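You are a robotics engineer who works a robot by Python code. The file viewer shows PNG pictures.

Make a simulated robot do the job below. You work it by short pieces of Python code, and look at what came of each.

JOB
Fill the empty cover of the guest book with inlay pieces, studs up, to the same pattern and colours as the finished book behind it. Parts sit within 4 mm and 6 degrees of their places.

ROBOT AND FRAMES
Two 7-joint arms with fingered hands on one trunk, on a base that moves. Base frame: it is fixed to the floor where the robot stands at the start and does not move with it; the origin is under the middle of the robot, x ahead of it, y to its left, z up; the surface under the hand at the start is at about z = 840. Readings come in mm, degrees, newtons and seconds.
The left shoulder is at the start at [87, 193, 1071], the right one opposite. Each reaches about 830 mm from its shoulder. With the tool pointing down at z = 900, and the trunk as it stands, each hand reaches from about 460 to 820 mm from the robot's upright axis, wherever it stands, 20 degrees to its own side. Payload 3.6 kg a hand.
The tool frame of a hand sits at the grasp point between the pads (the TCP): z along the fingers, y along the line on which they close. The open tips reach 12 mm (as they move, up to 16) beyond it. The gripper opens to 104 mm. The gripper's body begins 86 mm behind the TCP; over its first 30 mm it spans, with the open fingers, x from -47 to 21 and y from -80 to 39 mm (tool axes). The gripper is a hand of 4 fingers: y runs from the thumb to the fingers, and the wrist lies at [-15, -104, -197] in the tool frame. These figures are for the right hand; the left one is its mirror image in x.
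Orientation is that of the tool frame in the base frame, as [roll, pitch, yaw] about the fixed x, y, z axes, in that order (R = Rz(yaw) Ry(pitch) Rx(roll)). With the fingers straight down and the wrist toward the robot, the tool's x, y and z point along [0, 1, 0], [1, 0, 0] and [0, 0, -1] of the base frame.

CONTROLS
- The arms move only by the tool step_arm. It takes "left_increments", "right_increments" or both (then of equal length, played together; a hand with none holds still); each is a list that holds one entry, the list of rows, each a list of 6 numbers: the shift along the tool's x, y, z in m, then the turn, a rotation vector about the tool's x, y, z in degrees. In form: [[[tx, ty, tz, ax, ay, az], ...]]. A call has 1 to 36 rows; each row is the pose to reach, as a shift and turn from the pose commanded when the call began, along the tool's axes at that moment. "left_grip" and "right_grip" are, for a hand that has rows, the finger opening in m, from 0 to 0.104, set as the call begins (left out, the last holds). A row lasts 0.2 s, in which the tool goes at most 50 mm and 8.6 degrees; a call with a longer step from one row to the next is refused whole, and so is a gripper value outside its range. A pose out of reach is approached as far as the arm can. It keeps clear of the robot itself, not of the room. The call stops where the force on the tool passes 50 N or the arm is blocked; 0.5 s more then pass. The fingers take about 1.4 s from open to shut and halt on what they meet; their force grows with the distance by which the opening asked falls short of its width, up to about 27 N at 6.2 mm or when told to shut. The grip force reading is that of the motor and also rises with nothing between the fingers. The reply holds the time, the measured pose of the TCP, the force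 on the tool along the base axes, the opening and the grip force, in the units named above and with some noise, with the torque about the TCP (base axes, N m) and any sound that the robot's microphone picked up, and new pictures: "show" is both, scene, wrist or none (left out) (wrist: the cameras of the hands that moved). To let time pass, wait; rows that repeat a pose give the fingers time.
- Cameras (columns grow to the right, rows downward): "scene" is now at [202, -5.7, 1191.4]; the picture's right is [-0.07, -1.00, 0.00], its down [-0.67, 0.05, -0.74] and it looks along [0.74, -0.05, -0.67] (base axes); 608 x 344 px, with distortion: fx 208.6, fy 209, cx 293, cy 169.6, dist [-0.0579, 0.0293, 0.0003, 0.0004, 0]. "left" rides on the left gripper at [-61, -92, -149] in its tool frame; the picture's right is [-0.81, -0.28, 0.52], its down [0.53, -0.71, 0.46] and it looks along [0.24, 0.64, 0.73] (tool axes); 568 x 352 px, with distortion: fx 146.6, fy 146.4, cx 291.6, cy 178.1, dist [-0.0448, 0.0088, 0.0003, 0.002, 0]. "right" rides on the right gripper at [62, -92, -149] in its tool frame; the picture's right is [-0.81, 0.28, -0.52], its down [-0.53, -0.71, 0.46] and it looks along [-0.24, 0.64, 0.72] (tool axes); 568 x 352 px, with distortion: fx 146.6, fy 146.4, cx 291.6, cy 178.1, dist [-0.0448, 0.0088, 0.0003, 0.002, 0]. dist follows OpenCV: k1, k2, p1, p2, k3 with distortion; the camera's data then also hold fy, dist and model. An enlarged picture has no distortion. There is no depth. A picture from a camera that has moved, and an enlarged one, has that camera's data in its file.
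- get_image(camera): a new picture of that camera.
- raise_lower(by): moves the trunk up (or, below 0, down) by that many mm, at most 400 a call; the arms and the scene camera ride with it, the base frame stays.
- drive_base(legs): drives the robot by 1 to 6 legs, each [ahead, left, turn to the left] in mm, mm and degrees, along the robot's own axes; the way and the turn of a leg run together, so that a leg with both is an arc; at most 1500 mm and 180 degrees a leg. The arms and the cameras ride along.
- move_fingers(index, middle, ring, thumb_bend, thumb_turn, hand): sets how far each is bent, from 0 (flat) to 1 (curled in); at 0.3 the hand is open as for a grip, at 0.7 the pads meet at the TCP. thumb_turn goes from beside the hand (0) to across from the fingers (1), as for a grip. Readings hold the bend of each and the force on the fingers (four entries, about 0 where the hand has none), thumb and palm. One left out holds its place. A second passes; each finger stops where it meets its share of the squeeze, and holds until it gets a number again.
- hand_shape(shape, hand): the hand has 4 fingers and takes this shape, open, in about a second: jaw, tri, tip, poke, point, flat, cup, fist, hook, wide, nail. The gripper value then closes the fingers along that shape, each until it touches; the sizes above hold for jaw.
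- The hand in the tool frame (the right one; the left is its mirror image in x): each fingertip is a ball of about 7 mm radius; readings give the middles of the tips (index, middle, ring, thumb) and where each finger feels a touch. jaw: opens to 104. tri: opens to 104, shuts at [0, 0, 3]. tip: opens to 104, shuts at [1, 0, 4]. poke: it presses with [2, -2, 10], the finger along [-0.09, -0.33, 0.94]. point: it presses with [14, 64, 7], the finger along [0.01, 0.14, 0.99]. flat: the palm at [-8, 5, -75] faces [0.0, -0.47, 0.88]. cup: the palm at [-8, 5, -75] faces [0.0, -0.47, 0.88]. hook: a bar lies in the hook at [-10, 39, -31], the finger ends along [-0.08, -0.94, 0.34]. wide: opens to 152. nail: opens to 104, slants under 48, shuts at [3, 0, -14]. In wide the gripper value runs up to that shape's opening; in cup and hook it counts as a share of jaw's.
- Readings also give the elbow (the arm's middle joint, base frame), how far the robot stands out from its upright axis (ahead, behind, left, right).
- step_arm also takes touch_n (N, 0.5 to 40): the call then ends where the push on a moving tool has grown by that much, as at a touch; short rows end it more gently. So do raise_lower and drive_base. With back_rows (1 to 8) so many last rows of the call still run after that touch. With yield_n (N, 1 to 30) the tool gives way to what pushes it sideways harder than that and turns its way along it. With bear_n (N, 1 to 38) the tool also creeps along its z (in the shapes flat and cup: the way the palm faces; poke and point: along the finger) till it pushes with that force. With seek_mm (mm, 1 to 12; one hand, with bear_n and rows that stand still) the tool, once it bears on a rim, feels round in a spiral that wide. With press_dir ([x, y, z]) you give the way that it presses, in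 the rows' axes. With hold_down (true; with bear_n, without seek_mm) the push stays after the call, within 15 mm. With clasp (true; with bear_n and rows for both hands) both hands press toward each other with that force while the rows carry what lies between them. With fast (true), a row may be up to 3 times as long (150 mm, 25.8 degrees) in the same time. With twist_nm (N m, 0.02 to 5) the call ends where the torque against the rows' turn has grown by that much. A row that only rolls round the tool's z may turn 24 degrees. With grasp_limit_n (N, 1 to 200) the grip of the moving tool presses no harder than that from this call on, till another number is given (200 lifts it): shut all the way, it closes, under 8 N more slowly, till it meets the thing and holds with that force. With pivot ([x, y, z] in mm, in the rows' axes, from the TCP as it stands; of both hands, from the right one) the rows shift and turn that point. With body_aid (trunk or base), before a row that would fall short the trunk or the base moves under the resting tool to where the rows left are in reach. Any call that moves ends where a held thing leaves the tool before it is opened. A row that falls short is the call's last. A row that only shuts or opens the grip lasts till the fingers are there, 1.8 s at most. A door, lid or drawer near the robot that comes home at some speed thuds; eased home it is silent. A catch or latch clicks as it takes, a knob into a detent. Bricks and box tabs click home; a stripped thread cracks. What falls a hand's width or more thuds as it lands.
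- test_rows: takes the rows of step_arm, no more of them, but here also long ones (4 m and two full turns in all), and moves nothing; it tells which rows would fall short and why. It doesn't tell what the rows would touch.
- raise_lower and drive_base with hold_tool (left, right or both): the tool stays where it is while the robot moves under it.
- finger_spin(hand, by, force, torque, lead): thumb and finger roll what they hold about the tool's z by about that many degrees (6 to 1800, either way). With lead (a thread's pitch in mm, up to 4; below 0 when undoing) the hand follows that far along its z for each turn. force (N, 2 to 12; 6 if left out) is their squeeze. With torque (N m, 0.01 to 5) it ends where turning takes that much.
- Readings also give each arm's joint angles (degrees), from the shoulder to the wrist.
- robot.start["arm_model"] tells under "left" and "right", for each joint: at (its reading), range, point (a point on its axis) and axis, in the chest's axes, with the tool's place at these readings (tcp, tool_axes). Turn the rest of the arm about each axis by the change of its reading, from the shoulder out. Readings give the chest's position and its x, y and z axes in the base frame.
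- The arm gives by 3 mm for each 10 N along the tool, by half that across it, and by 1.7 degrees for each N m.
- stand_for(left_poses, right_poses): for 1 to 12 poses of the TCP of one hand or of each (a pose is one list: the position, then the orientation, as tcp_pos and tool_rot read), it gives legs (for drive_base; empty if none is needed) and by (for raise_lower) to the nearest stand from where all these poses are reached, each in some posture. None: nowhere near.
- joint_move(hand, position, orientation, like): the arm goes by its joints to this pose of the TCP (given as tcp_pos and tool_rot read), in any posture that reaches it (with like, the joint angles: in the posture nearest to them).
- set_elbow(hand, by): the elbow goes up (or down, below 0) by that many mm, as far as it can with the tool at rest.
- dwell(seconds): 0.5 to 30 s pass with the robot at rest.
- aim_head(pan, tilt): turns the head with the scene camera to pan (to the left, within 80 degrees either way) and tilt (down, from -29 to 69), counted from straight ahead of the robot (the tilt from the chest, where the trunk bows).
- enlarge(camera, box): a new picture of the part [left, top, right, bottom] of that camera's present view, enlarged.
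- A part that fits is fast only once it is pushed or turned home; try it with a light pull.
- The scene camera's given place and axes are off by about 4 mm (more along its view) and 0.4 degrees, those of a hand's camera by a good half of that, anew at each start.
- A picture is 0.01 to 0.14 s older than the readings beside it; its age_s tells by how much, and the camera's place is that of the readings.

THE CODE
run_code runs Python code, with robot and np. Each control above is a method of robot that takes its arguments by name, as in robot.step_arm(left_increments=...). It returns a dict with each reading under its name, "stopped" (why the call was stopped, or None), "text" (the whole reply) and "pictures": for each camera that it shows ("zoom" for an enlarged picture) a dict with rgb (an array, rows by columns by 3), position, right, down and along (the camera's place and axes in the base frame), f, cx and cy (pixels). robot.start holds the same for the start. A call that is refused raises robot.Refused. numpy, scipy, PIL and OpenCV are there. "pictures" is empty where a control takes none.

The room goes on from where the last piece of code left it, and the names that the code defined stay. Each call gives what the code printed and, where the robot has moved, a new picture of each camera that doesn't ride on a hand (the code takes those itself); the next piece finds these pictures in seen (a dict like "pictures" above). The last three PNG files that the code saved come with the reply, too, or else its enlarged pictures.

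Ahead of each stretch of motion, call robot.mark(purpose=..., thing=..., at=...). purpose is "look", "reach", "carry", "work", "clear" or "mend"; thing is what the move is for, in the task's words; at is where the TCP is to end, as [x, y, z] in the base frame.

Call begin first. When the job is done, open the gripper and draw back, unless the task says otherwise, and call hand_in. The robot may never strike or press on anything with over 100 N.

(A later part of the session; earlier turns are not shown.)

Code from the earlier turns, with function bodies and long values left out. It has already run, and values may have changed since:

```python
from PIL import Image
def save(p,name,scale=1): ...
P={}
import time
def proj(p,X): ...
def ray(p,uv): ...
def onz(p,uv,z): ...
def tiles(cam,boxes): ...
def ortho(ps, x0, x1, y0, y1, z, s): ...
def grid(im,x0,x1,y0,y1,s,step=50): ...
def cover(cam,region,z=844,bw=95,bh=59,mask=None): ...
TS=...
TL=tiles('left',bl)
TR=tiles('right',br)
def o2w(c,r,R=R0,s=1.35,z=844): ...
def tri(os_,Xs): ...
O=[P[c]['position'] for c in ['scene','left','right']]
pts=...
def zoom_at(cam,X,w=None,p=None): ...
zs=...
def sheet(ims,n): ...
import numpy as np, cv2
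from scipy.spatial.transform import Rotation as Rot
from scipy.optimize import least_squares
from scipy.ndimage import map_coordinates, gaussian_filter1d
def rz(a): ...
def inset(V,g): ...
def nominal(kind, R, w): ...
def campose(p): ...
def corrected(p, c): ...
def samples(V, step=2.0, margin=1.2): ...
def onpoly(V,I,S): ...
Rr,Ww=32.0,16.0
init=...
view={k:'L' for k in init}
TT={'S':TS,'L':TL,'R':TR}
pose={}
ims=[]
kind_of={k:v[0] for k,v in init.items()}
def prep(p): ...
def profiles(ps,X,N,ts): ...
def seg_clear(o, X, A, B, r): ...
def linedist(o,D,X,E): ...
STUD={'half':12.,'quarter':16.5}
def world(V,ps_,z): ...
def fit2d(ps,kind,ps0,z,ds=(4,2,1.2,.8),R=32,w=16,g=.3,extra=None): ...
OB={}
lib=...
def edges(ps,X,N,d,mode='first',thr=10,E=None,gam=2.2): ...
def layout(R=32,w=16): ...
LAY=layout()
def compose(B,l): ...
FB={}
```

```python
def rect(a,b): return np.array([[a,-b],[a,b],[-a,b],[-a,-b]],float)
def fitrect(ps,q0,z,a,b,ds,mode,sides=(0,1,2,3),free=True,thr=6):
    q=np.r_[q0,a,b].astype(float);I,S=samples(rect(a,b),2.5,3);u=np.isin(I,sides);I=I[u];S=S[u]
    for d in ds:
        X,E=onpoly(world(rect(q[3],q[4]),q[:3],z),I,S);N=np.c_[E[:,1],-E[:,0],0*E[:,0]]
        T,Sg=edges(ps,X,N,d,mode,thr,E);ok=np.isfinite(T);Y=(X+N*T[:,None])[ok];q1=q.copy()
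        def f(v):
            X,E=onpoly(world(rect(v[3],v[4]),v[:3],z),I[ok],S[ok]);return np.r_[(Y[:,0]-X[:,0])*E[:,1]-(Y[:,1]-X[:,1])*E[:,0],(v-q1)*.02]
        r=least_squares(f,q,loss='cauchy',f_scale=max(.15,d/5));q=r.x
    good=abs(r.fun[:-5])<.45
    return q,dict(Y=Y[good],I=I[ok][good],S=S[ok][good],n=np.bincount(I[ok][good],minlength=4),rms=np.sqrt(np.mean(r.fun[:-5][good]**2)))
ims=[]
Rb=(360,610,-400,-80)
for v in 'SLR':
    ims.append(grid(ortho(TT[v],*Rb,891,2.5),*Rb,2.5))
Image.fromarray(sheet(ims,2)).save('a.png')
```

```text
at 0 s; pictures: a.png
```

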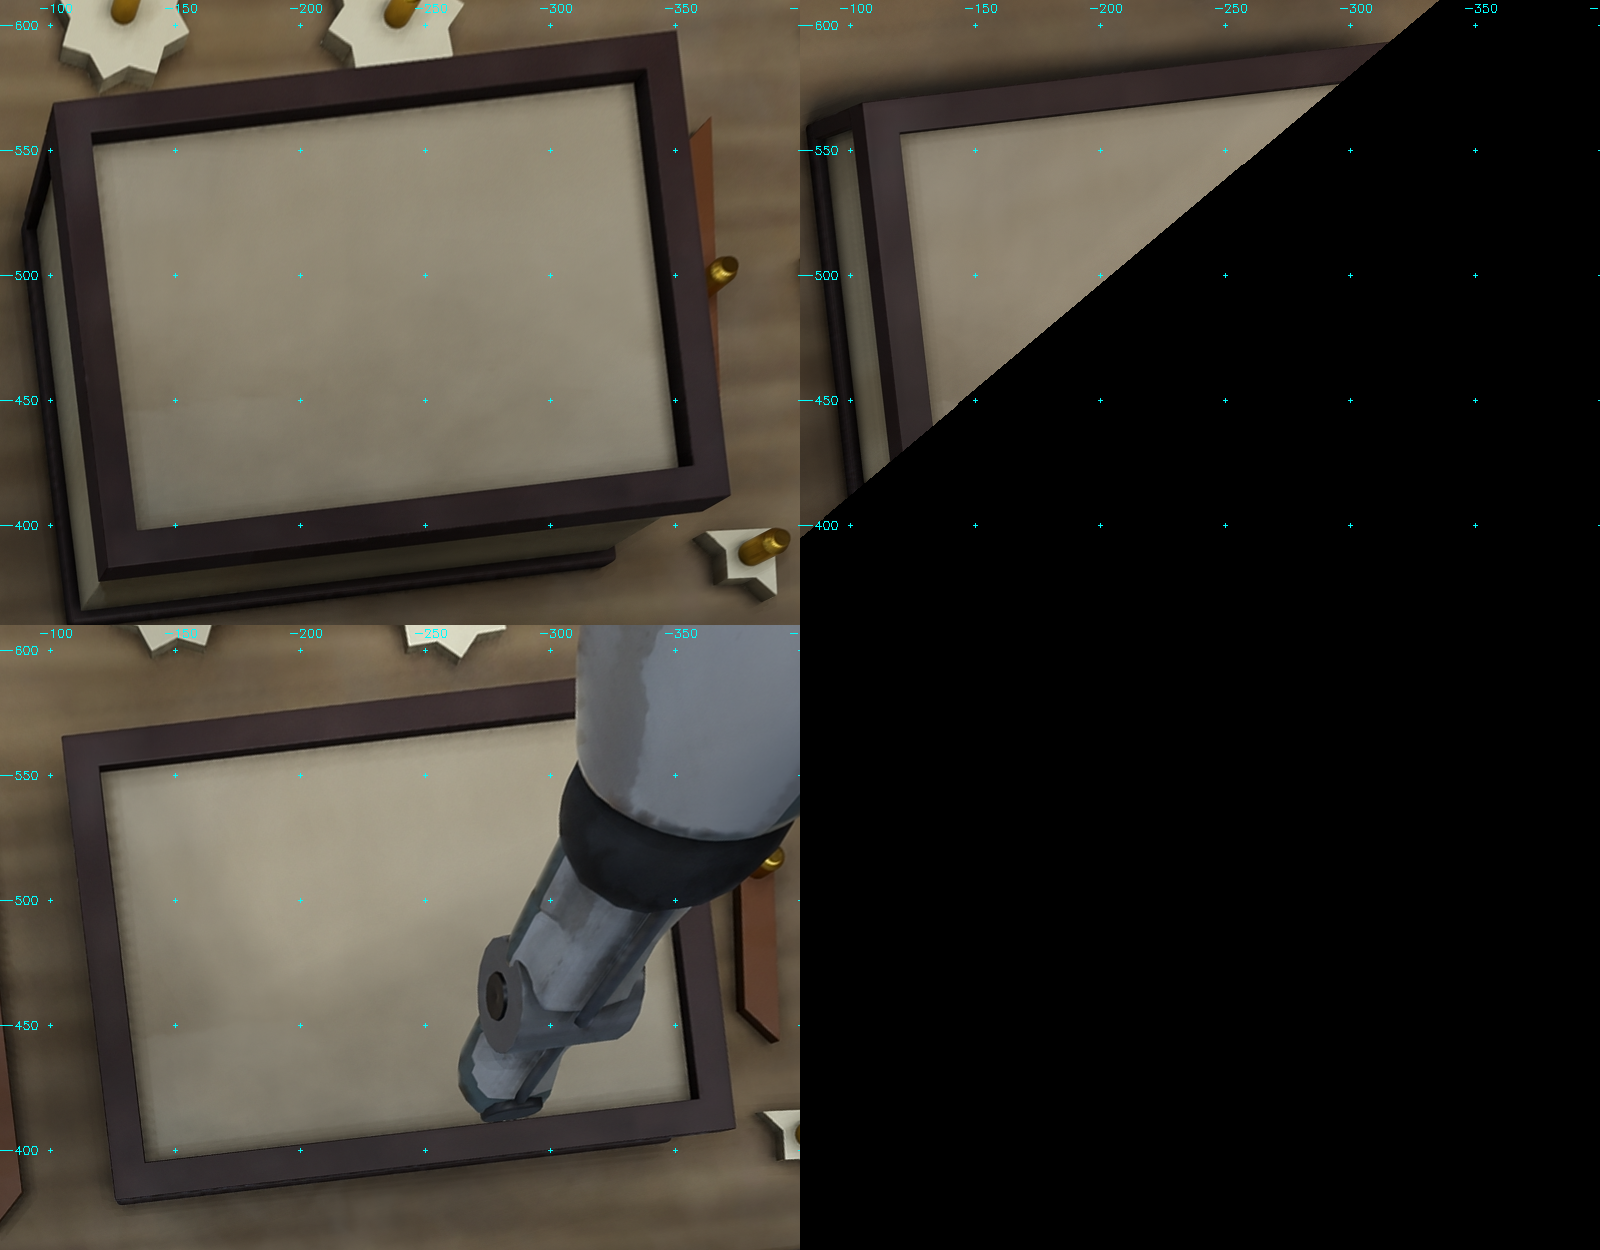

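```python
EO={}
for v,c in zip('SLR',[(489.5,-236.5),(489.5,-240.5),(486,-239.5)]):
    q,ob=fitrect(TT[v],[*c,6.5],891,94.3,126.3,(3,1.5,1),'first');EO['out',v]=ob;print(v,'out',q.round(2),ob['n'],ob['rms'])
    q2,ob=fitrect(TT[v],q[:3],891,80.3,112.3,(1.5,1),'last');EO['in',v]=ob;print(v,'in',q2.round(2),ob['n'],ob['rms'])
    if v!='L':
        o=TT[v][0]['position'];q3,ob=fitrect(TT[v],q2[:3],885,q2[3],q2[4],(2,1),'strong',sides=(0,3));EO['floor',v]=ob;print(v,'floor',q3.round(2),ob['n'],ob['rms'])
# bottom edges of loose pieces
BO={}
for (k,v),ob in OB.items():
    if k[0] not in 'WSYRB' or k in('S1','S2'): continue
    V=inset(nominal(kind_of[k],32,16),.3);I,S=samples(V,1.5,2.5);o=TT[v][0]['position']
    X,E=onpoly(world(V,ob['q'],840),I,S);N=np.c_[E[:,1],-E[:,0],0*E[:,0]]
    D=o-X;vis=(D*N).sum(1)/D[:,2]>.45
    Vt=world(V,ob['q'],846)[:,:2].astype(np.float32);Xp=X+D*(6/D[:,2:])
    vis&=np.array([cv2.pointPolygonTest(Vt,(float(a),float(b)),True)<-2 for a,b in Xp[:,:2]])
    if vis.sum()<5: continue
    T,Sg=edges(TT[v],X[vis],N[vis],1.5,'strong',10,E[vis]);ok=np.isfinite(T)
    BO[k,v]=dict(Y=(X[vis]+N[vis]*T[:,None])[ok],I=I[vis][ok],S=S[vis][ok])
names=[k for k in pose]
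def unpack(x):
    d=dict(cam={v:x[6*i:6*i+6] for i,v in enumerate('SLR')});d['zt'],d['th'],d['R'],d['w'],d['g']=x[18:23]
    d['fb']=x[23:27];d['eb']=x[27:31];d['in']=x[31:33];d['out']=x[33:35];d['dep']=x[35];d['gf']=x[36]
    d['p']={k:x[37+3*i:40+3*i] for i,k in enumerate(names)};return d
def camray(v,ob,c):
    o,M=campose(TT[v][0])
    if 'd' not in ob: D=(ob['Y']-o)@M;ob['d']=D/np.linalg.norm(D,axis=1,keepdims=True)
    return o+M@c[:3],ob['d']@(M@Rot.from_rotvec(np.radians(c[3:])).as_matrix()).T
def res(x,rep=False):
    d=unpack(x);out=[];tag=[]
    def add(v,ob,Vw,t):
        o,D=camray(v,ob,d['cam'][v]);X,E=onpoly(Vw,ob['I'],ob['S']);out.append(linedist(o,D,X,E));tag.append(t)
    SH={k:nominal(k,d['R'],d['w']) for k in['star','half','quarter','cross','long','short']}
    S1={k:inset(V,d['g']) for k,V in SH.items()};S2={k:inset(V,d['gf']) for k,V in SH.items()}
    for (k,v),ob in OB.items(): add(v,ob,world(S1[kind_of[k]],d['p'][k],d['zt']),(k,v))
    for (k,v),ob in BO.items(): add(v,ob,world(S1[kind_of[k]],d['p'][k],d['zt']-d['th']),('b',k,v))
    L=layout(d['R'],d['w'])
    for (n,v),ob in FB.items(): add(v,ob,world(S2[L[n][0]],compose(d['fb'][:3],L[n][1:]),d['fb'][3]),('f',n,v))
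    for (n,v),ob in EO.items(): add(v,ob,world(rect(*d['out' if n=='out' else 'in']),d['eb'][:3],d['eb'][3]-(d['dep'] if n=='floor' else 0)),('e',n,v))
    if rep: return out,tag
    pr=[d['cam'][v]/np.r_[[s]*3,[s/10]*3]*.3 for v,s in zip('SLR',(2.5,1.4,1.4))]
    return np.concatenate(out+pr+[np.array([(d['p']['S2'][0]-533)*.05])])
x0=np.r_[np.zeros(18),846,6,32,16,.3,642.5,169,6.5,891,488,-239,6.5,891,80.3,112.3,94.3,126.3,6,.3,np.concatenate([np.mean([o['q'] for (kk,v),o in OB.items() if kk==k],0) for k in names])]
t=time.time();r=least_squares(res,x0,loss='soft_l1',f_scale=.15,max_nfev=25);D0=unpack(r.x);print(time.time()-t)
for k,v in D0.items():
    if k=='cam': print({a:b.round(2) for a,b in v.items()})
    elif k=='p': print({a:b.round(1).tolist() for a,b in v.items()})
    else: print(k,np.round(v,2))
o_,t_=res(r.x,True);print(np.sqrt(np.mean(np.concatenate(o_)**2)),[(t,round(float(o.mean()),2),round(float(o.std()),2)) for o,t in zip(o_,t_) if t[0]=='e'])
```

```text
S out [ 490.52 -236.97    6.68   93.69  125.49] [99 73 99 73] 0.115140165124564
S in [ 490.4  -236.92    6.66   80.15  112.11] [88 62 88 62] 0.10756480335640675
S floor [ 490.93 -237.3     6.62   80.63  112.54] [79  0  0 62] 0.09533178726248304
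L out [ 489.49 -240.91    6.61   94.24  125.89] [83 55  0  0] 0.095419664123461
L in [ 489.44 -240.69    6.16   80.27  112.53] [46 46  0  0] 0.20817551109143995
R out [ 487.23 -239.84    6.56   93.22  124.9 ] [87 64 99 40] 0.09532157723771838
R in [ 487.01 -239.51    6.68   79.98  111.95] [76 52 80 34] 0.176230394317625
R floor [ 487.   -239.53    6.45   79.96  111.97] [78  0  0 33] 0.07819304277150518
87.67569160461426
{'S': array([ 1.71,  0.59, -0.04,  0.02,  0.09, -0.  ]), 'L': array([-1.73,  0.27,  1.72, -0.11,  0.14, -0.04]), 'R': array([-0.65, -2.35, -0.14,  0.09,  0.22, -0.12])}
zt 846.97
th 5.89
R 32.03
w 16.03
g 0.41
fb [644.43 169.73   6.65 890.86]
eb [ 490.41 -239.84    6.65  890.33]
in [ 80.39 112.58]
out [ 93.84 125.83]
dep 5.48
gf 0.45
{'K1': [884.1, 326.2, 312.5], 'Yq1': [912.4, 257.3, 224.7], 'L1': [937.5, 70.4, 356.4], 'Yh1': [810.0, 293.1, 129.9], 'Yx': [807.5, 173.9, 78.8], 'B1': [803.4, -7.3, 12.9], 'Wh1': [739.7, -154.7, 10.8], 'Yh2': [793.2, -248.7, 235.3], 'R1': [957.2, -368.4, 21.9], 'Rh': [934.9, -522.7, 65.9], 'S1': [837.6, -406.2, 186.6], 'G1': [769.0, -396.7, 20.0], 'G2': [765.6, -503.6, 4.7], 'Wq1': [659.8, -31.8, 91.9], 'St1': [663.1, -149.8, 28.4], 'St2': [661.2, -275.1, 10.3], 'B2': [650.9, -499.0, 61.8], 'L2': [482.9, -63.9, 276.6], 'S2': [536.0, -414.9, 91.5], 'Yq2': [526.1, -477.2, 334.0], 'Wq2': [426.9, -448.3, 137.7], 'K2': [470.7, 58.0, 187.6], 'Wh2': [401.4, 154.8, 6.2], 'R2': [391.3, 282.9, 13.5]}
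0.23855590907628782 [(('e', 'out', 'S'), 0.04, 0.08), (('e', 'in', 'S'), -0.05, 0.1), (('e', 'floor', 'S'), 0.09, 0.1), (('e', 'out', 'L'), -0.01, 0.1), (('e', 'in', 'L'), -0.24, 0.48), (('e', 'out', 'R'), -0.03, 0.18), (('e', 'in', 'R'), 0.16, 0.21), (('e', 'floor', 'R'), -0.2, 0.11)]
at 0 s; pictures: none, as the robot has not moved
```

```python
lib=r'''
AM=robot.start['arm_model']
def rod(a,t):
    K=np.array([[0,-a[2],a[1]],[a[2],0,-a[0]],[-a[1],a[0],0]]);return np.eye(3)+np.sin(t)*K+(1-np.cos(t))*K@K
ARM={}
for h in('left','right'):
    m=AM[h];ax=np.array(m['axis']);ax/=np.linalg.norm(ax,axis=1,keepdims=True)
    ARM[h]=dict(q0=np.array(m['at']),ax=ax,pt=np.array(m['point']),tcp=np.array(m['tcp']),R=np.array(m['tool_axes']).T,rng=np.array(m['range']))
def fk(h,q,full=False):
    a=ARM[h];R=np.eye(3);t=np.zeros(3);AX=[];PT=[]
    for i in range(7):
        AX.append(R@a['ax'][i]);PT.append(R@a['pt'][i]+t)
        Ri=rod(a['ax'][i],np.radians(q[i]-a['q0'][i]));t=t+R@(a['pt'][i]-Ri@a['pt'][i]);R=R@Ri
    p=R@a['tcp']+t;Rt=R@a['R']
    return (p,Rt,np.array(AX),np.array(PT)) if full else (p,Rt)
def down(psi):
    # tool pointing down, its y (thumb to fingers) heading psi degrees from base x
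    return rz(psi)@np.array([[0,1,0],[1,0,0],[0,0,-1.]]).T
def rpy(R): return Rot.from_matrix(R).as_euler('xyz',degrees=True)
def R_of(e): return Rot.from_euler('xyz',e,degrees=True).as_matrix()
'''
open('lib4.py','w').write(lib);exec(lib)
st=robot.start
C0=(np.array(st['chest position']),np.array(st['chest axes']).T)
for h in('left','right'):
    p,R=fk(h,st[h+'_joint angles']);print(C0[0]+C0[1]@p,rpy(C0[1]@R))
    p,R,AX,PT=fk(h,st[h+'_joint angles'],True);print((PT@C0[1].T+C0[0]).round(0)); print(((PT-p)@R).round(0)[-3:],(AX@R).round(2)[-3:])
PP={k:v.copy() for k,v in D0['p'].items()}
def stud(k,q=None):
    q=PP[k] if q is None else q
    return world(np.array([[STUD.get(kind_of[k],0),0]]),q,0)[0][:2]
for k in ['R1','S1','G2','Yh2','B1','L1','K1','Yh1','R2','Wq2']:
    h='right' if stud(k)[1]<-50 else 'left';s=stud(k);psi=np.degrees(np.arctan2(s[1]-(193 if h=='left' else -193),s[0]-87))
    r=robot.stand_for(**{h+'_poses':[[*s,855,*rpy(down(psi))]]});print(k,h,r['text'])
```

```text
[ 569.60431403  185.96123417 1173.55100641] [-1.79950334e+02  1.59389829e-02  9.00693840e+01]
[[  87.  124. 1071.]
 [  87.  192. 1071.]
 [ 164.  243. 1087.]
 [ 351.  343. 1146.]
 [ 403.  309. 1220.]
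 [ 465.  201. 1371.]
 [ 498.  201. 1327.]]
[[ 124. -166.  -46.]
 [  15. -104. -197.]
 [  15.  -71. -153.]] [[ 0.55 -0.31  0.77]
 [-0.79 -0.49  0.37]
 [-0.   -0.6  -0.8 ]]
[ 453.85380002 -196.49610614 1097.88451615] [-1.79927543e+02  6.62208904e-02  9.00521765e+01]
[[  87. -125. 1071.]
 [  87. -193. 1071.]
 [ 145. -266. 1075.]
 [ 296. -424. 1106.]
 [ 329. -365. 1175.]
 [ 350. -211. 1295.]
 [ 383. -211. 1251.]]
[[-168. -125.  -77.]
 [ -15. -104. -197.]
 [ -15.  -71. -153.]] [[ 0.78  0.11 -0.61]
 [ 0.5  -0.69  0.52]
 [-0.    0.6   0.8 ]]
R1 right legs: [[300.0, -300.0, 0.0]]
by: 0.0
S1 right legs: [[225.0, 0.0, 0.0]]
by: 0.0
G2 right legs: [[150.0, -75.0, 0.0]]
by: 0.0
Yh2 right legs: [[150.0, 0.0, 0.0]]
by: 0.0
B1 left legs: [[150.0, -75.0, 0.0]]
by: 0.0
L1 left legs: [[225.0, 0.0, 0.0], [0.0, 0.0, -15.0]]
by: 0.0
K1 left legs: [[225.0, 0.0, 0.0]]
by: 0.0
Yh1 left legs: [[150.0, 0.0, 0.0]]
by: 0.0
R2 left legs: []
by: 100.0
Wq2 right legs: []
by: 0.0
at 0 s; pictures: scene
```

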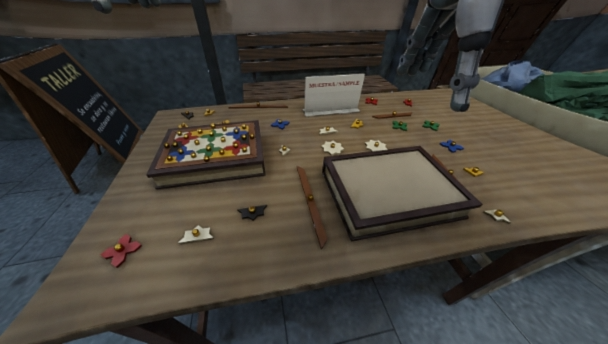

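```python
z=robot.enlarge(camera='right',box=[0,230,200,352])['pictures']['zoom']
z2=robot.enlarge(camera='scene',box=[0,220,300,344])['pictures']['zoom']
z3=robot.enlarge(camera='scene',box=[330,200,608,344])['pictures']['zoom']
def gam(im,g=.6): return ((np.asarray(im)/255.)**g*255).astype(np.uint8)
Image.fromarray(sheet([gam(z['rgb']),gam(z2['rgb']),gam(z3['rgb'])],2)).save('a.png')
Rf=(-100,1100,-900,700)
Image.fromarray(sheet([grid(gam(ortho(P[c],*Rf,0,.5)),*Rf,.5,100) for c in ['scene','left','right']],2)).save('b.png')
for uv in [(105,310),(146,323),(76,313)]: print(uv,[onz(P['right'],uv,zz)[0].round(0) for zz in (100,300,500,700)])
```

```text
(105, 310) [array([107.,  81., 100.]), array([151.,  43., 300.]), array([195.,   5., 500.]), array([240., -32., 700.])]
(146, 323) [array([101., -97., 100.]), array([ 146., -104.,  300.]), array([ 192., -111.,  500.]), array([ 237., -117.,  700.])]
(76, 313) [array([ 82., 159., 100.]), array([131., 108., 300.]), array([179.,  56., 500.]), array([228.,   5., 700.])]
at 0 s; pictures: a.png, b.png
```

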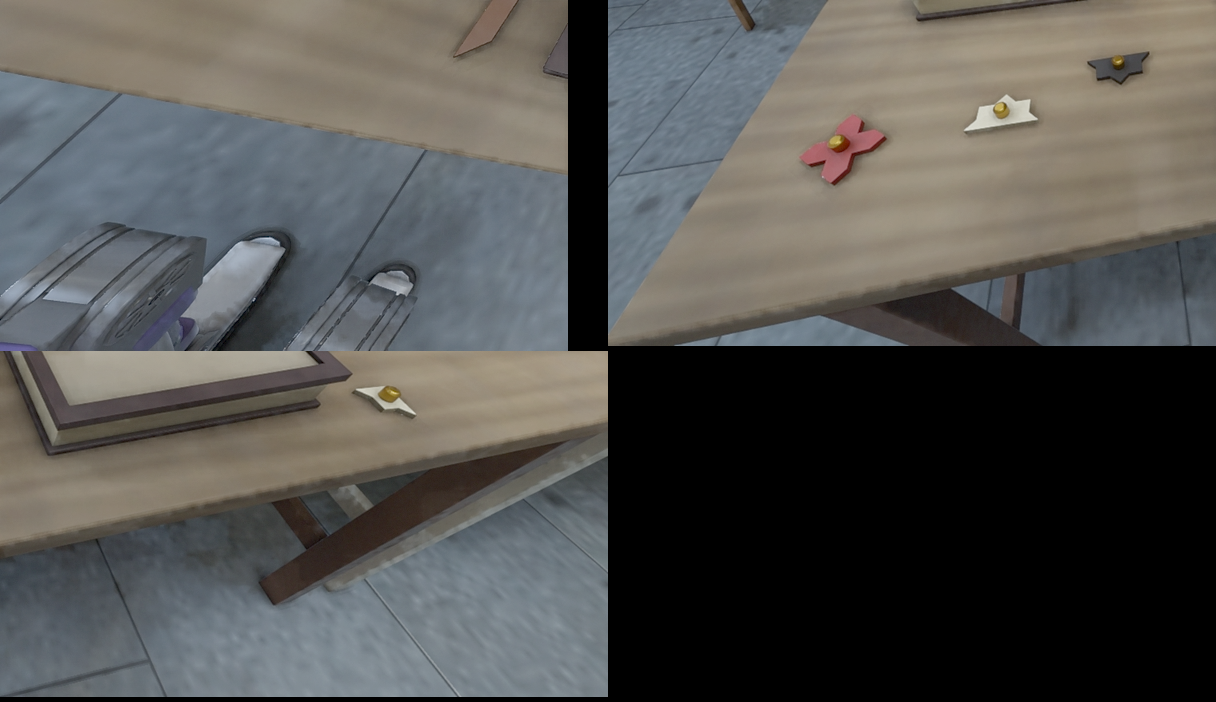

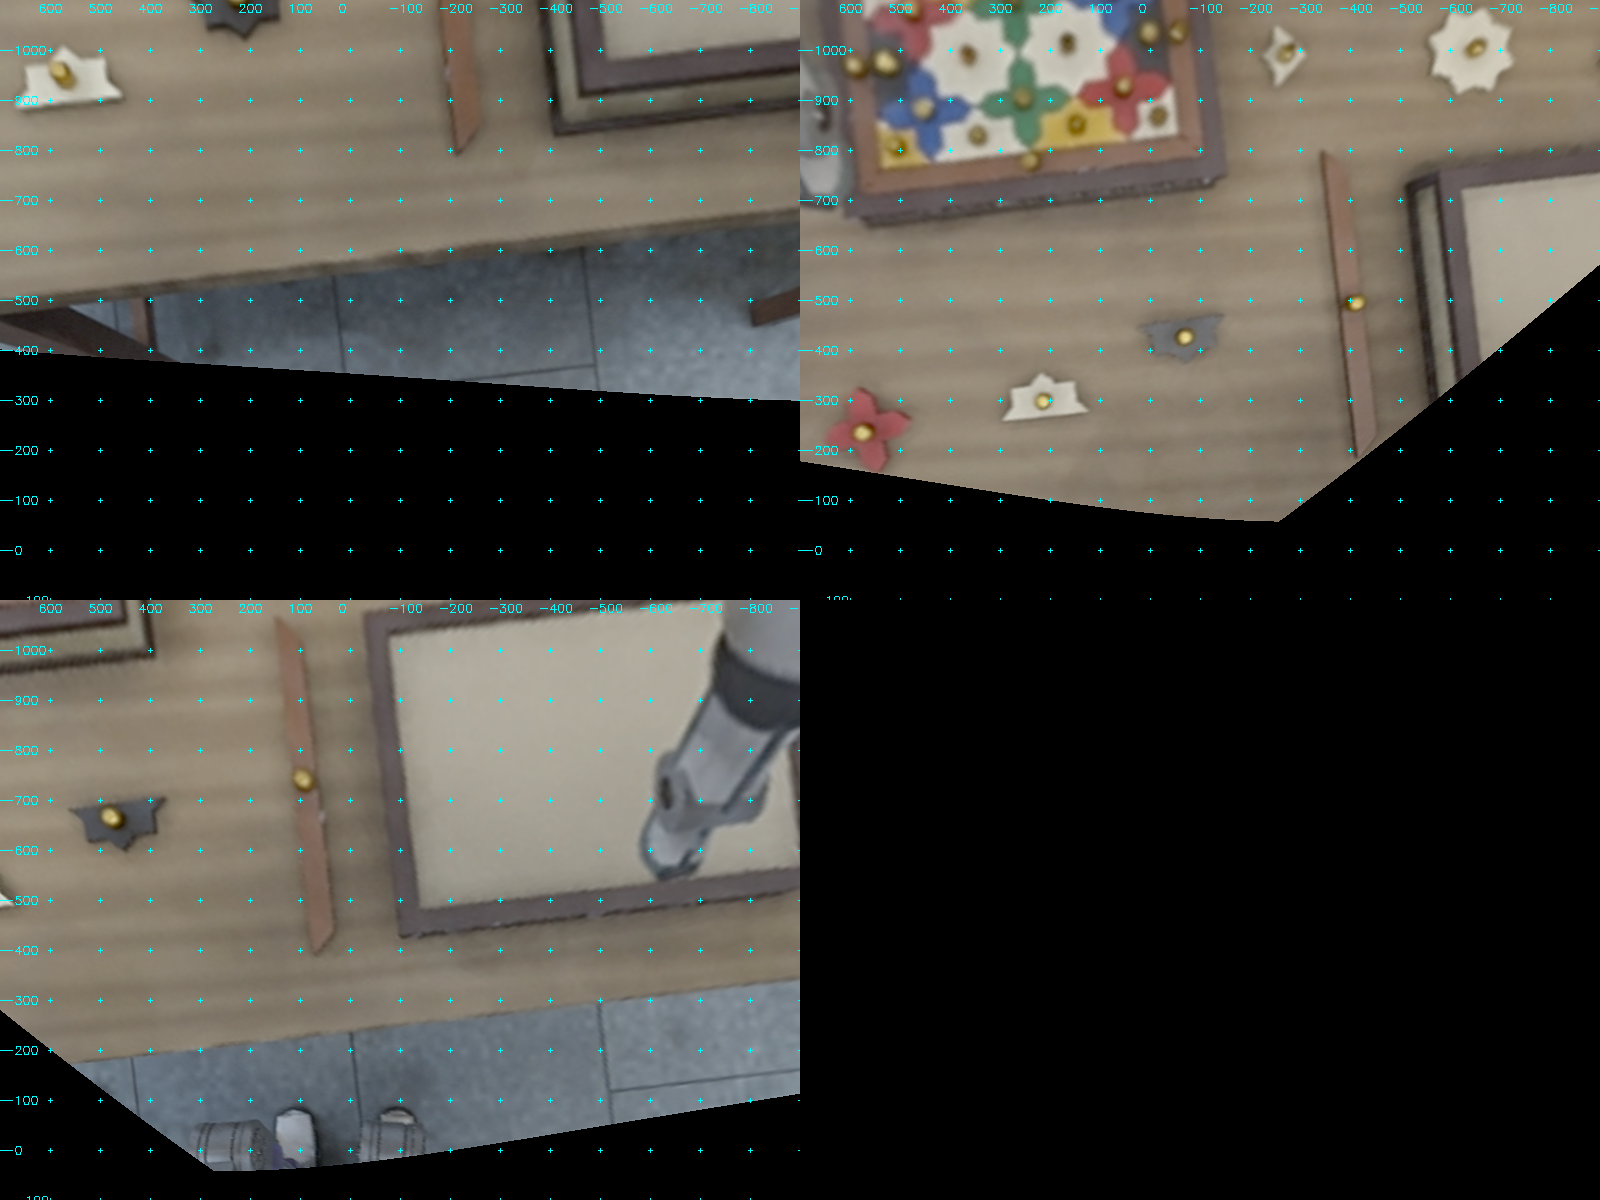

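```python
lib=r'''
def rodv(a,t):
    a=np.broadcast_to(a,t.shape+(3,));return Rot.from_rotvec(a*t[...,None]).as_matrix()
def angle_about(a,u,v):
    u=u-(u@a)[...,None]*a;v=v-(v@a)[...,None]*a
    return np.arctan2(np.cross(u,v)@a,(u*v).sum(-1))
def dav(R,a1,a2,a3,sgn):
    c=np.einsum('i,nij,j->n',a1,R,a3);A=a1@a3;B=a1@np.cross(a2,a3)
    t2=np.arctan2(B,A)+sgn*np.arccos(np.clip(c/np.hypot(A,B),-1,1));R2=rodv(a2,t2)
    t1=angle_about(a1,R2@a3,R@a3);t3=angle_about(a3,np.einsum('nji,j->ni',R,a1),np.einsum('nji,j->ni',R2,a1))
    return np.degrees(np.stack([t1,t2,t3],-1))
for h,a in ARM.items():
    a['S']=a['pt'][1];a['W']=a['pt'][5];a['wt']=(a['W']-a['tcp'])@a['R']
    qs=np.linspace(2,144,285);Rs=rodv(a['ax'][3],np.radians(qs-a['q0'][3]));Ws=a['pt'][3]+Rs@(a['W']-a['pt'][3]);ds=np.linalg.norm(Ws-a['S'],axis=1)
    k=ds.argmax();a['tab']=(ds[k:][::-1],qs[k:][::-1])
PHI=np.radians(np.arange(0,360,5.))
def ik_all(h,p,R,C):
    a=ARM[h];p=C[1].T@(np.asarray(p,float)-C[0]);R=C[1].T@R;W=p+R@a['wt'];v=W-a['S'];d=np.linalg.norm(v)
    if not a['tab'][0][0]<d<a['tab'][0][-1]: return None
    q4=np.interp(d,*a['tab']);R4=rod(a['ax'][3],np.radians(q4-a['q0'][3]));v0=a['pt'][3]+R4@(a['W']-a['pt'][3])-a['S']
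    n=v/d;n0=v0/np.linalg.norm(v0);c=np.cross(n0,n);Rm=rod(c/(np.linalg.norm(c)+1e-12),np.arctan2(np.linalg.norm(c),n0@n))
    Rs=rodv(n,PHI)@Rm;Rw=np.swapaxes(Rs@R4,1,2)@R@a['R'].T;E=a['S']+Rs@(a['pt'][3]-a['S'])
    Q=[]
    sh=[dav(Rs,*a['ax'][:3],s) for s in(1,-1)];wr=[dav(Rw,*a['ax'][4:],s) for s in(1,-1)]
    for s in sh:
        for w in wr: Q.append(np.c_[s,np.full(len(PHI),q4-a['q0'][3]),w]+a['q0'])
    Q=np.vstack(Q);mid=a['rng'].mean(1);Q=(Q-mid+180)%360-180+mid;E=np.tile(E,(4,1))
    m=np.minimum(Q-a['rng'][:,0],a['rng'][:,1]-Q);m[:,3]=np.minimum(a['rng'][3,1]-Q[:,3],Q[:,3]-20);m=m.min(1)
    Ew=E@C[1].T+C[0];sg=1 if h=='left' else -1
    m=np.minimum(m,(Ew[:,2]-930)/3)                                # elbow over the table
    m=np.minimum(m,np.maximum(sg*E[:,1]-190,E[:,0]-190)/3)         # elbow off the trunk
    m=np.minimum(m,max(sg*W[1]-230,W[0]-210)/3)
    return Q,m,Ew
def margin(h,p,R,C,br=None):
    r=ik_all(h,p,R,C)
    if r is None: return -99
    m=r[1]
    if br is not None: m=np.where(np.sign(r[0][:,5])==br,m,-99)
    return m.max()
def chest(x=0,y=0,hd=0,C=None):
    C=C or C0;return (rz(hd)@(C[0]-[-1.6,-.2,0])+[x,y,0],rz(hd)@C[1])
def spans(ok,A):
    out=[];s=None
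    for a,o in zip(A,ok):
        if o and s is None: s=a
        if not o and s is not None: out.append((s,last));s=None
        last=a
    if s is not None: out.append((s,last))
    return [(int(a),int(b)) for a,b in out]
'''
open('lib5.py','w').write(lib);exec(lib)
Q,m,E=ik_all('right',st['right_tcp_pos'],R_of(st['right_tool_rot']),C0);j=np.abs(Q-st['right_joint angles']).sum(1).argmin();print(Q[j],m[j],m.max(),ARM['right']['tab'][0][[0,-1]])
A=np.arange(-180,180,10)
for y in (-500,-350,-200,-50,100,250):
    print('y',y,[ (x,spans([margin('right',[x,y,900],down(a),C0,1)>3 for a in A],A)) for x in (250,320,400,480,560,640,720,780)])
print()
for y in (-500,-350,-200,-50,100,250):
    print('y',y,[ (x,spans([margin('right',[x,y,900],down(a),C0,-1)>3 for a in A],A)) for x in (250,320,400,480,560,640,720,780)])
```

```text
[ 128.37058655   51.57858297  -44.90032383  121.53410901  -98.58422254
  115.26469524 -119.94482947] -6.21626333333334 -6.21626333333334 [241.9795422  602.92854537]
y -500 [(250, [(-180, -100), (-40, 170)]), (320, [(-180, 170)]), (400, [(-180, 170)]), (480, [(-180, 110), (170, 170)]), (560, [(-140, 60)]), (640, [(-100, 20)]), (720, [(-40, -30)]), (780, [])]
y -350 [(250, [(-180, -150), (50, 170)]), (320, [(-180, -110), (30, 170)]), (400, [(-180, -60), (-10, 170)]), (480, [(-180, 170)]), (560, [(-170, 130)]), (640, [(-120, 70)]), (720, [(-70, 30)]), (780, [])]
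y -200 [(250, [(-180, -170), (140, 170)]), (320, [(-180, -120), (80, 170)]), (400, [(-180, -70), (40, 170)]), (480, [(-180, 170)]), (560, [(-180, 170)]), (640, [(-110, 20), (40, 100)]), (720, [(-70, 50)]), (780, [(-30, 10)])]
y -50 [(250, [(-180, -170), (150, 170)]), (320, [(-180, -120), (100, 170)]), (400, [(-180, -70), (60, 60), (80, 170)]), (480, [(-180, 170)]), (560, [(-130, 170)]), (640, [(-90, 100)]), (720, [(-50, 60)]), (780, [])]
y 100 [(250, [(-180, -170), (150, 170)]), (320, [(-180, -120), (100, 170)]), (400, [(-180, -130), (-70, -70), (60, 170)]), (480, [(-180, -170), (-80, 170)]), (560, [(-60, 130)]), (640, [(-40, 90)]), (720, [(0, 20)]), (780, [])]
y 250 [(250, [(150, 160)]), (320, [(110, 150)]), (400, [(60, 80), (100, 140)]), (480, [(10, 120)]), (560, [(20, 50), (70, 80)]), (640, []), (720, []), (780, [])]

y -500 [(250, [(-180, -100), (-40, 170)]), (320, [(-180, 170)]), (400, [(-180, 170)]), (480, [(-180, 110), (170, 170)]), (560, [(-140, 60)]), (640, [(-100, 20)]), (720, [(-40, -30)]), (780, [])]
y -350 [(250, [(-180, -150), (50, 170)]), (320, [(-180, -140), (-110, -110), (30, 170)]), (400, [(-180, -160), (-120, -60), (-10, 170)]), (480, [(-180, -170), (-130, 170)]), (560, [(-170, 130)]), (640, [(-120, 70)]), (720, [(-70, 30)]), (780, [])]
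y -200 [(250, [(-180, -170), (140, 170)]), (320, [(-180, -120), (80, 170)]), (400, [(-180, -120), (-80, -70), (40, 170)]), (480, [(-180, -140), (-110, 170)]), (560, [(-180, -170), (-140, 170)]), (640, [(-110, 100)]), (720, [(-70, 50)]), (780, [(-30, 10)])]
y -50 [(250, [(-180, -170), (150, 170)]), (320, [(-180, -120), (100, 170)]), (400, [(-180, -100), (-70, -70), (60, 170)]), (480, [(-180, -130), (-90, 170)]), (560, [(-130, 160)]), (640, [(-90, 100)]), (720, [(-50, 60)]), (780, [])]
y 100 [(250, [(-180, -170), (150, 170)]), (320, [(-180, -120), (100, 170)]), (400, [(-180, -130), (-70, -70), (60, 170)]), (480, [(-180, -170), (-80, 170)]), (560, [(-60, 130)]), (640, [(-40, 90)]), (720, [(0, 30)]), (780, [])]
y 250 [(250, [(150, 160)]), (320, [(100, 150)]), (400, [(60, 140)]), (480, [(10, 120)]), (560, [(20, 80)]), (640, []), (720, []), (780, [])]
at 0 s; pictures: none, as the robot has not moved
```

```python
import os
print(os.cpu_count())
CAL={'scene':D0['cam']['S'].copy(),'left':D0['cam']['L'].copy(),'right':D0['cam']['R'].copy()}
cS=[corrected(t,CAL['scene']) for t in TS];cL=[corrected(t,CAL['left']) for t in TL];cR=[corrected(t,CAL['right']) for t in TR]
def drawcirc(im,p,c,r,col,sc=1):
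    a=np.radians(np.arange(0,360,10));X=np.asarray(c)+r*np.c_[np.cos(a),np.sin(a),0*a]
    cv2.polylines(im,[np.round(((proj(p,X)+.5)*sc-.5)*16).astype(np.int32)],True,col,1,cv2.LINE_AA,4)
def drawpoly(im,p,X,col,sc=1):
    uv=proj(p,X)
    if np.isfinite(uv).all(): cv2.polylines(im,[np.round(((uv+.5)*sc-.5)*16).astype(np.int32)],True,col,1,cv2.LINE_AA,4)
ims=[]
for z,k in zip(zs,['R2','Wh2','K2','Wq2','St1','Yq2']):
    p=corrected(z,CAL['scene']);im=np.asarray(z['rgb']).astype(np.uint8).copy();s=stud(k)
    drawpoly(im,p,world(inset(nominal(kind_of[k],32,16),.3),PP[k],847),(0,255,255))
    drawcirc(im,p,[*s,847],6,(0,255,255));drawcirc(im,p,[*s,847+10],6,(255,0,255));drawcirc(im,p,[*s,847+13],3.6,(0,255,0));ims.append(im)
Image.fromarray(sheet(ims,2)).save('a.png')
# sign top corners
Xl=[o2w(854,86),o2w(1215,44)]
for Xa,uv in zip(Xl,[(762.5/2.5-.3,193/2.5-.3),(912/2.5-.3,184/2.5-.3)]):
    print(tri([O[1],O[0]],[Xa,O[0]+ray(P['scene'],uv)[0]*500]))
```

```text
2
(array([869.29061284, -90.0567075 , 972.04953054]), [np.float64(2.928837567479904), np.float64(2.928837567479777)])
(array([ 894.66815569, -288.7808434 ,  971.06941057]), [np.float64(1.016911704704338), np.float64(1.0169117047044571)])
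at 0 s; pictures: a.png
```

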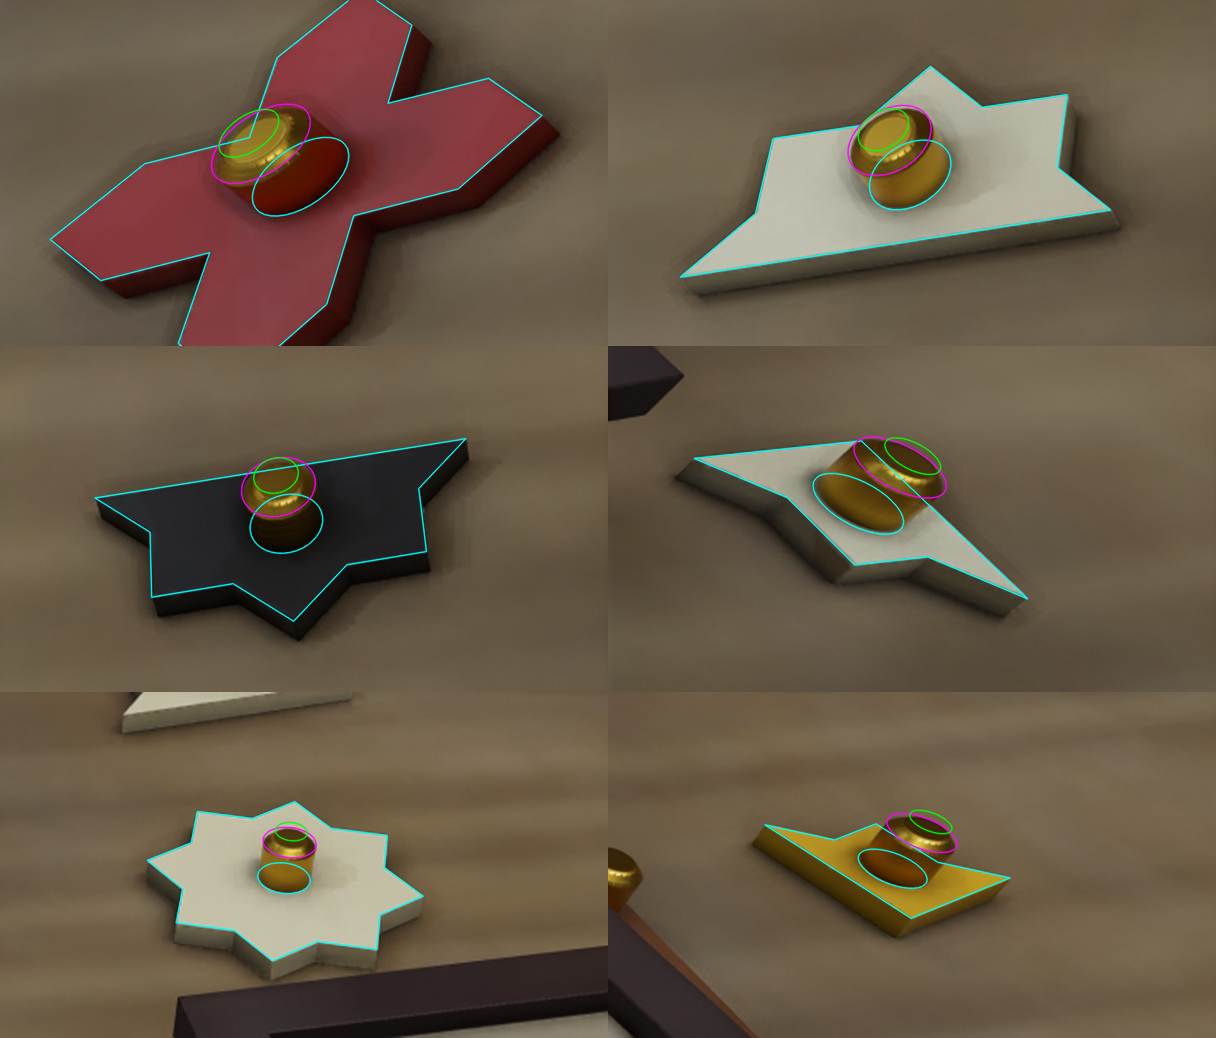

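```python
r=robot.get_image(camera='right');print(r.keys());print(r['text'])
r=robot.test_rows(right_increments=[[[0,0,0.15,0,0,0]]]);print(r.keys());print(r['text'])
def centroid(V):
    x,y=V.T;c=x*np.roll(y,-1)-np.roll(x,-1)*y;return ((x+np.roll(x,-1))*c).sum()/3/c.sum()
for k in('half','quarter','long','short'): print(k,centroid(nominal(k,32,16)),centroid(inset(nominal(k,32,16),.3)))
for h in('left','right'):
    o,M=campose(P[h]);Rt=R_of(st[h+'_tool_rot']);print(h,(o-st[h+'_tcp_pos'])@Rt,(Rt.T@M).T.round(4))
print([m for m in dir(robot) if not m.startswith('_')])
```

```text
dict_keys(['stopped', 'text', 'taken', 'pictures'])
taken
dict_keys(['stopped', 'text', 'every row is in reach', 'right fingertips at the last pose, as now bent (base frame)', 'pictures'])
every row is in reach
right fingertips at the last pose, as now bent (base frame): [[512.0, -190.0, 945.0], [513.0, -207.0, 944.0], [513.0, -224.0, 948.0], [395.0, -196.0, 946.0]]
half 11.77123710893379 11.80328358883385
quarter 16.647043165363623 16.59752471800555
long -0.20512820512820512 -0.19081045532173946
short -0.2962962962962963 -0.27611778036492596
left [ -62.73915946  -92.20964088 -148.1       ] [[-0.8103 -0.2747  0.5176]
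 [ 0.5327 -0.7133  0.4554]
 [ 0.2441  0.6447  0.7244]]
right [  61.2         -90.94033077 -148.85894746] [[-0.8113  0.2753 -0.5158]
 [-0.5317 -0.7143  0.455 ]
 [-0.2432  0.6434  0.7259]]
['Refused', 'start']
at 0 s; pictures: scene
```

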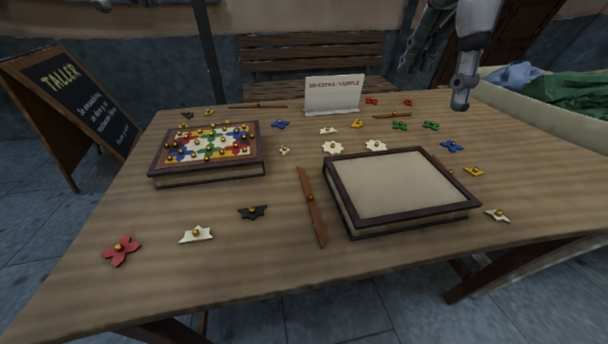

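```python
STUD={'half':11.8,'quarter':16.6,'long':-.2,'short':-.3}
lib=r'''
LOG=[]
def ortho3(M): u,s,vt=np.linalg.svd(M);return u@vt
_m=ortho3(np.array([[-.8108,.275,-.5167],[-.5322,-.7138,.4552],[-.2436,.644,.7251]]).T)
MOUNT={'right':(np.array([61.8,-91.7,-148.6]),_m),'left':(np.array([-61.8,-91.7,-148.6]),np.diag([-1,1,1.])@_m@np.diag([-1,1,1.]))}
def tcp_of(h,p):
    o,M=campose(p);R=M@MOUNT[h][1].T;return o-R@MOUNT[h][0],R
def look(h):
    p=robot.get_image(camera=h)['pictures'][h];return p
def psi_of(R): return np.degrees(np.arctan2(R[1,1],R[0,1]))
def wrap(a): return (a+180)%360-180
def brief(h,r,p=None):
    s='%.1fs '%r['clock']
    if p is not None:
        t,R=tcp_of(h,p);s+='tcp %s psi %.2f tilt %s '%(t.round(2),psi_of(R),np.degrees(R[:2,2]).round(2))
    s+='read %s F %s open %.1f gf %.1f ff %s q %s'%(r[h+'_tcp_pos'],r[h+'_force'],r[h+'_opening'],r[h+'_gripper_force'],r[h+'_finger forces'],np.round(r[h+'_joint angles']).astype(int).tolist())
    if r['stopped']: s+=' STOPPED: '+str(r['stopped'])
    for k in r:
        if k not in robot.start and k not in('pictures',): s+=' | %s: %s'%(k,r[k])
    print(s)
'''
open('lib6.py','w').write(lib);exec(lib)
robot.mark(purpose='reach',thing='long brown inlay strip',at=[483,-64,852])
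r=robot.hand_shape(shape='tip',hand='right');print(r['text'])
p=look('right');save(p,'a.png',2);brief('right',r,p);LOG.append(('right',r,campose(p)))
z=robot.enlarge(camera='scene',box=[350,0,550,130])['pictures']['zoom'];save(z,'b.png')
```

```text
clock: 0.9
left_tcp_pos: [569.6, 186.5, 1173.6]
left_tool_rot: [-179.9, 0.0, 90.1]
left_force: [-0.3, -0.1, 0.3]
left_ft_torque: [-0.01, -0.03, 0.01]
left_opening: 103.8
left_gripper_force: 0.1
left_shape: jaw
left_bend: [0.3, 0.3, 0.3, 0.3, 0.97]
left_finger forces: [0.0, 0.0, 0.0, 0.0, 0.0, 0.1]
left_fingertips: [[-6.5, 58.0, 2.8], [10.8, 58.8, 4.0], [28.4, 59.9, 0.3], [0.2, -59.0, 1.8]]
left_joint angles: [135.9, 32.7, -46.1, 84.7, 63.7, -115.2, 37.8]
left_elbow: [351.1, 343.1, 1144.1]
right_tcp_pos: [452.2, -196.7, 1098.7]
right_tool_rot: [179.9, 0.0, 90.0]
right_force: [0.1, 0.7, -0.3]
right_ft_torque: [0.03, 0.0, -0.03]
right_opening: 103.3
right_gripper_force: 0.2
right_shape: tip
right_bend: [0.31, 0.9, 0.92, 0.3, 0.97]
right_finger forces: [0.1, 0.0, 0.1, 0.1, 0.0, 0.1]
right_fingertips: [[1.5, 58.0, 2.2], [-9.2, -3.5, -42.7], [-25.5, -7.0, -49.7], [0.7, -59.1, 1.1]]
right_joint angles: [128.3, 51.4, -45.1, 121.2, -98.8, 115.2, -120.2]
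right_elbow: [295.4, -425.0, 1105.4]
trunk travel left (down, up): [-300.0, 236.0]
robot x, y, heading: [-1.6, -0.2, 0.0]
stands out: [646.0, 284.0, 422.0, 500.0]
chest position: [70.3, -0.4, 1082.3]
chest axes: [[0.8266, 0.0, -0.5628], [0.0, 1.0, 0.0], [0.5628, 0.0, 0.8266]]
head pan, tilt: [-3.9, 42.4]
0.9s tcp [ 452.74 -197.22 1098.75] psi -0.02 tilt [0.06 0.04] read [452.2, -196.7, 1098.7] F [0.1, 0.7, -0.3] open 103.3 gf 0.2 ff [0.1, 0.0, 0.1, 0.1, 0.0, 0.1] q [128, 51, -45, 121, -99, 115, -120]
at 1 s; pictures: scene, a.png, b.png
```

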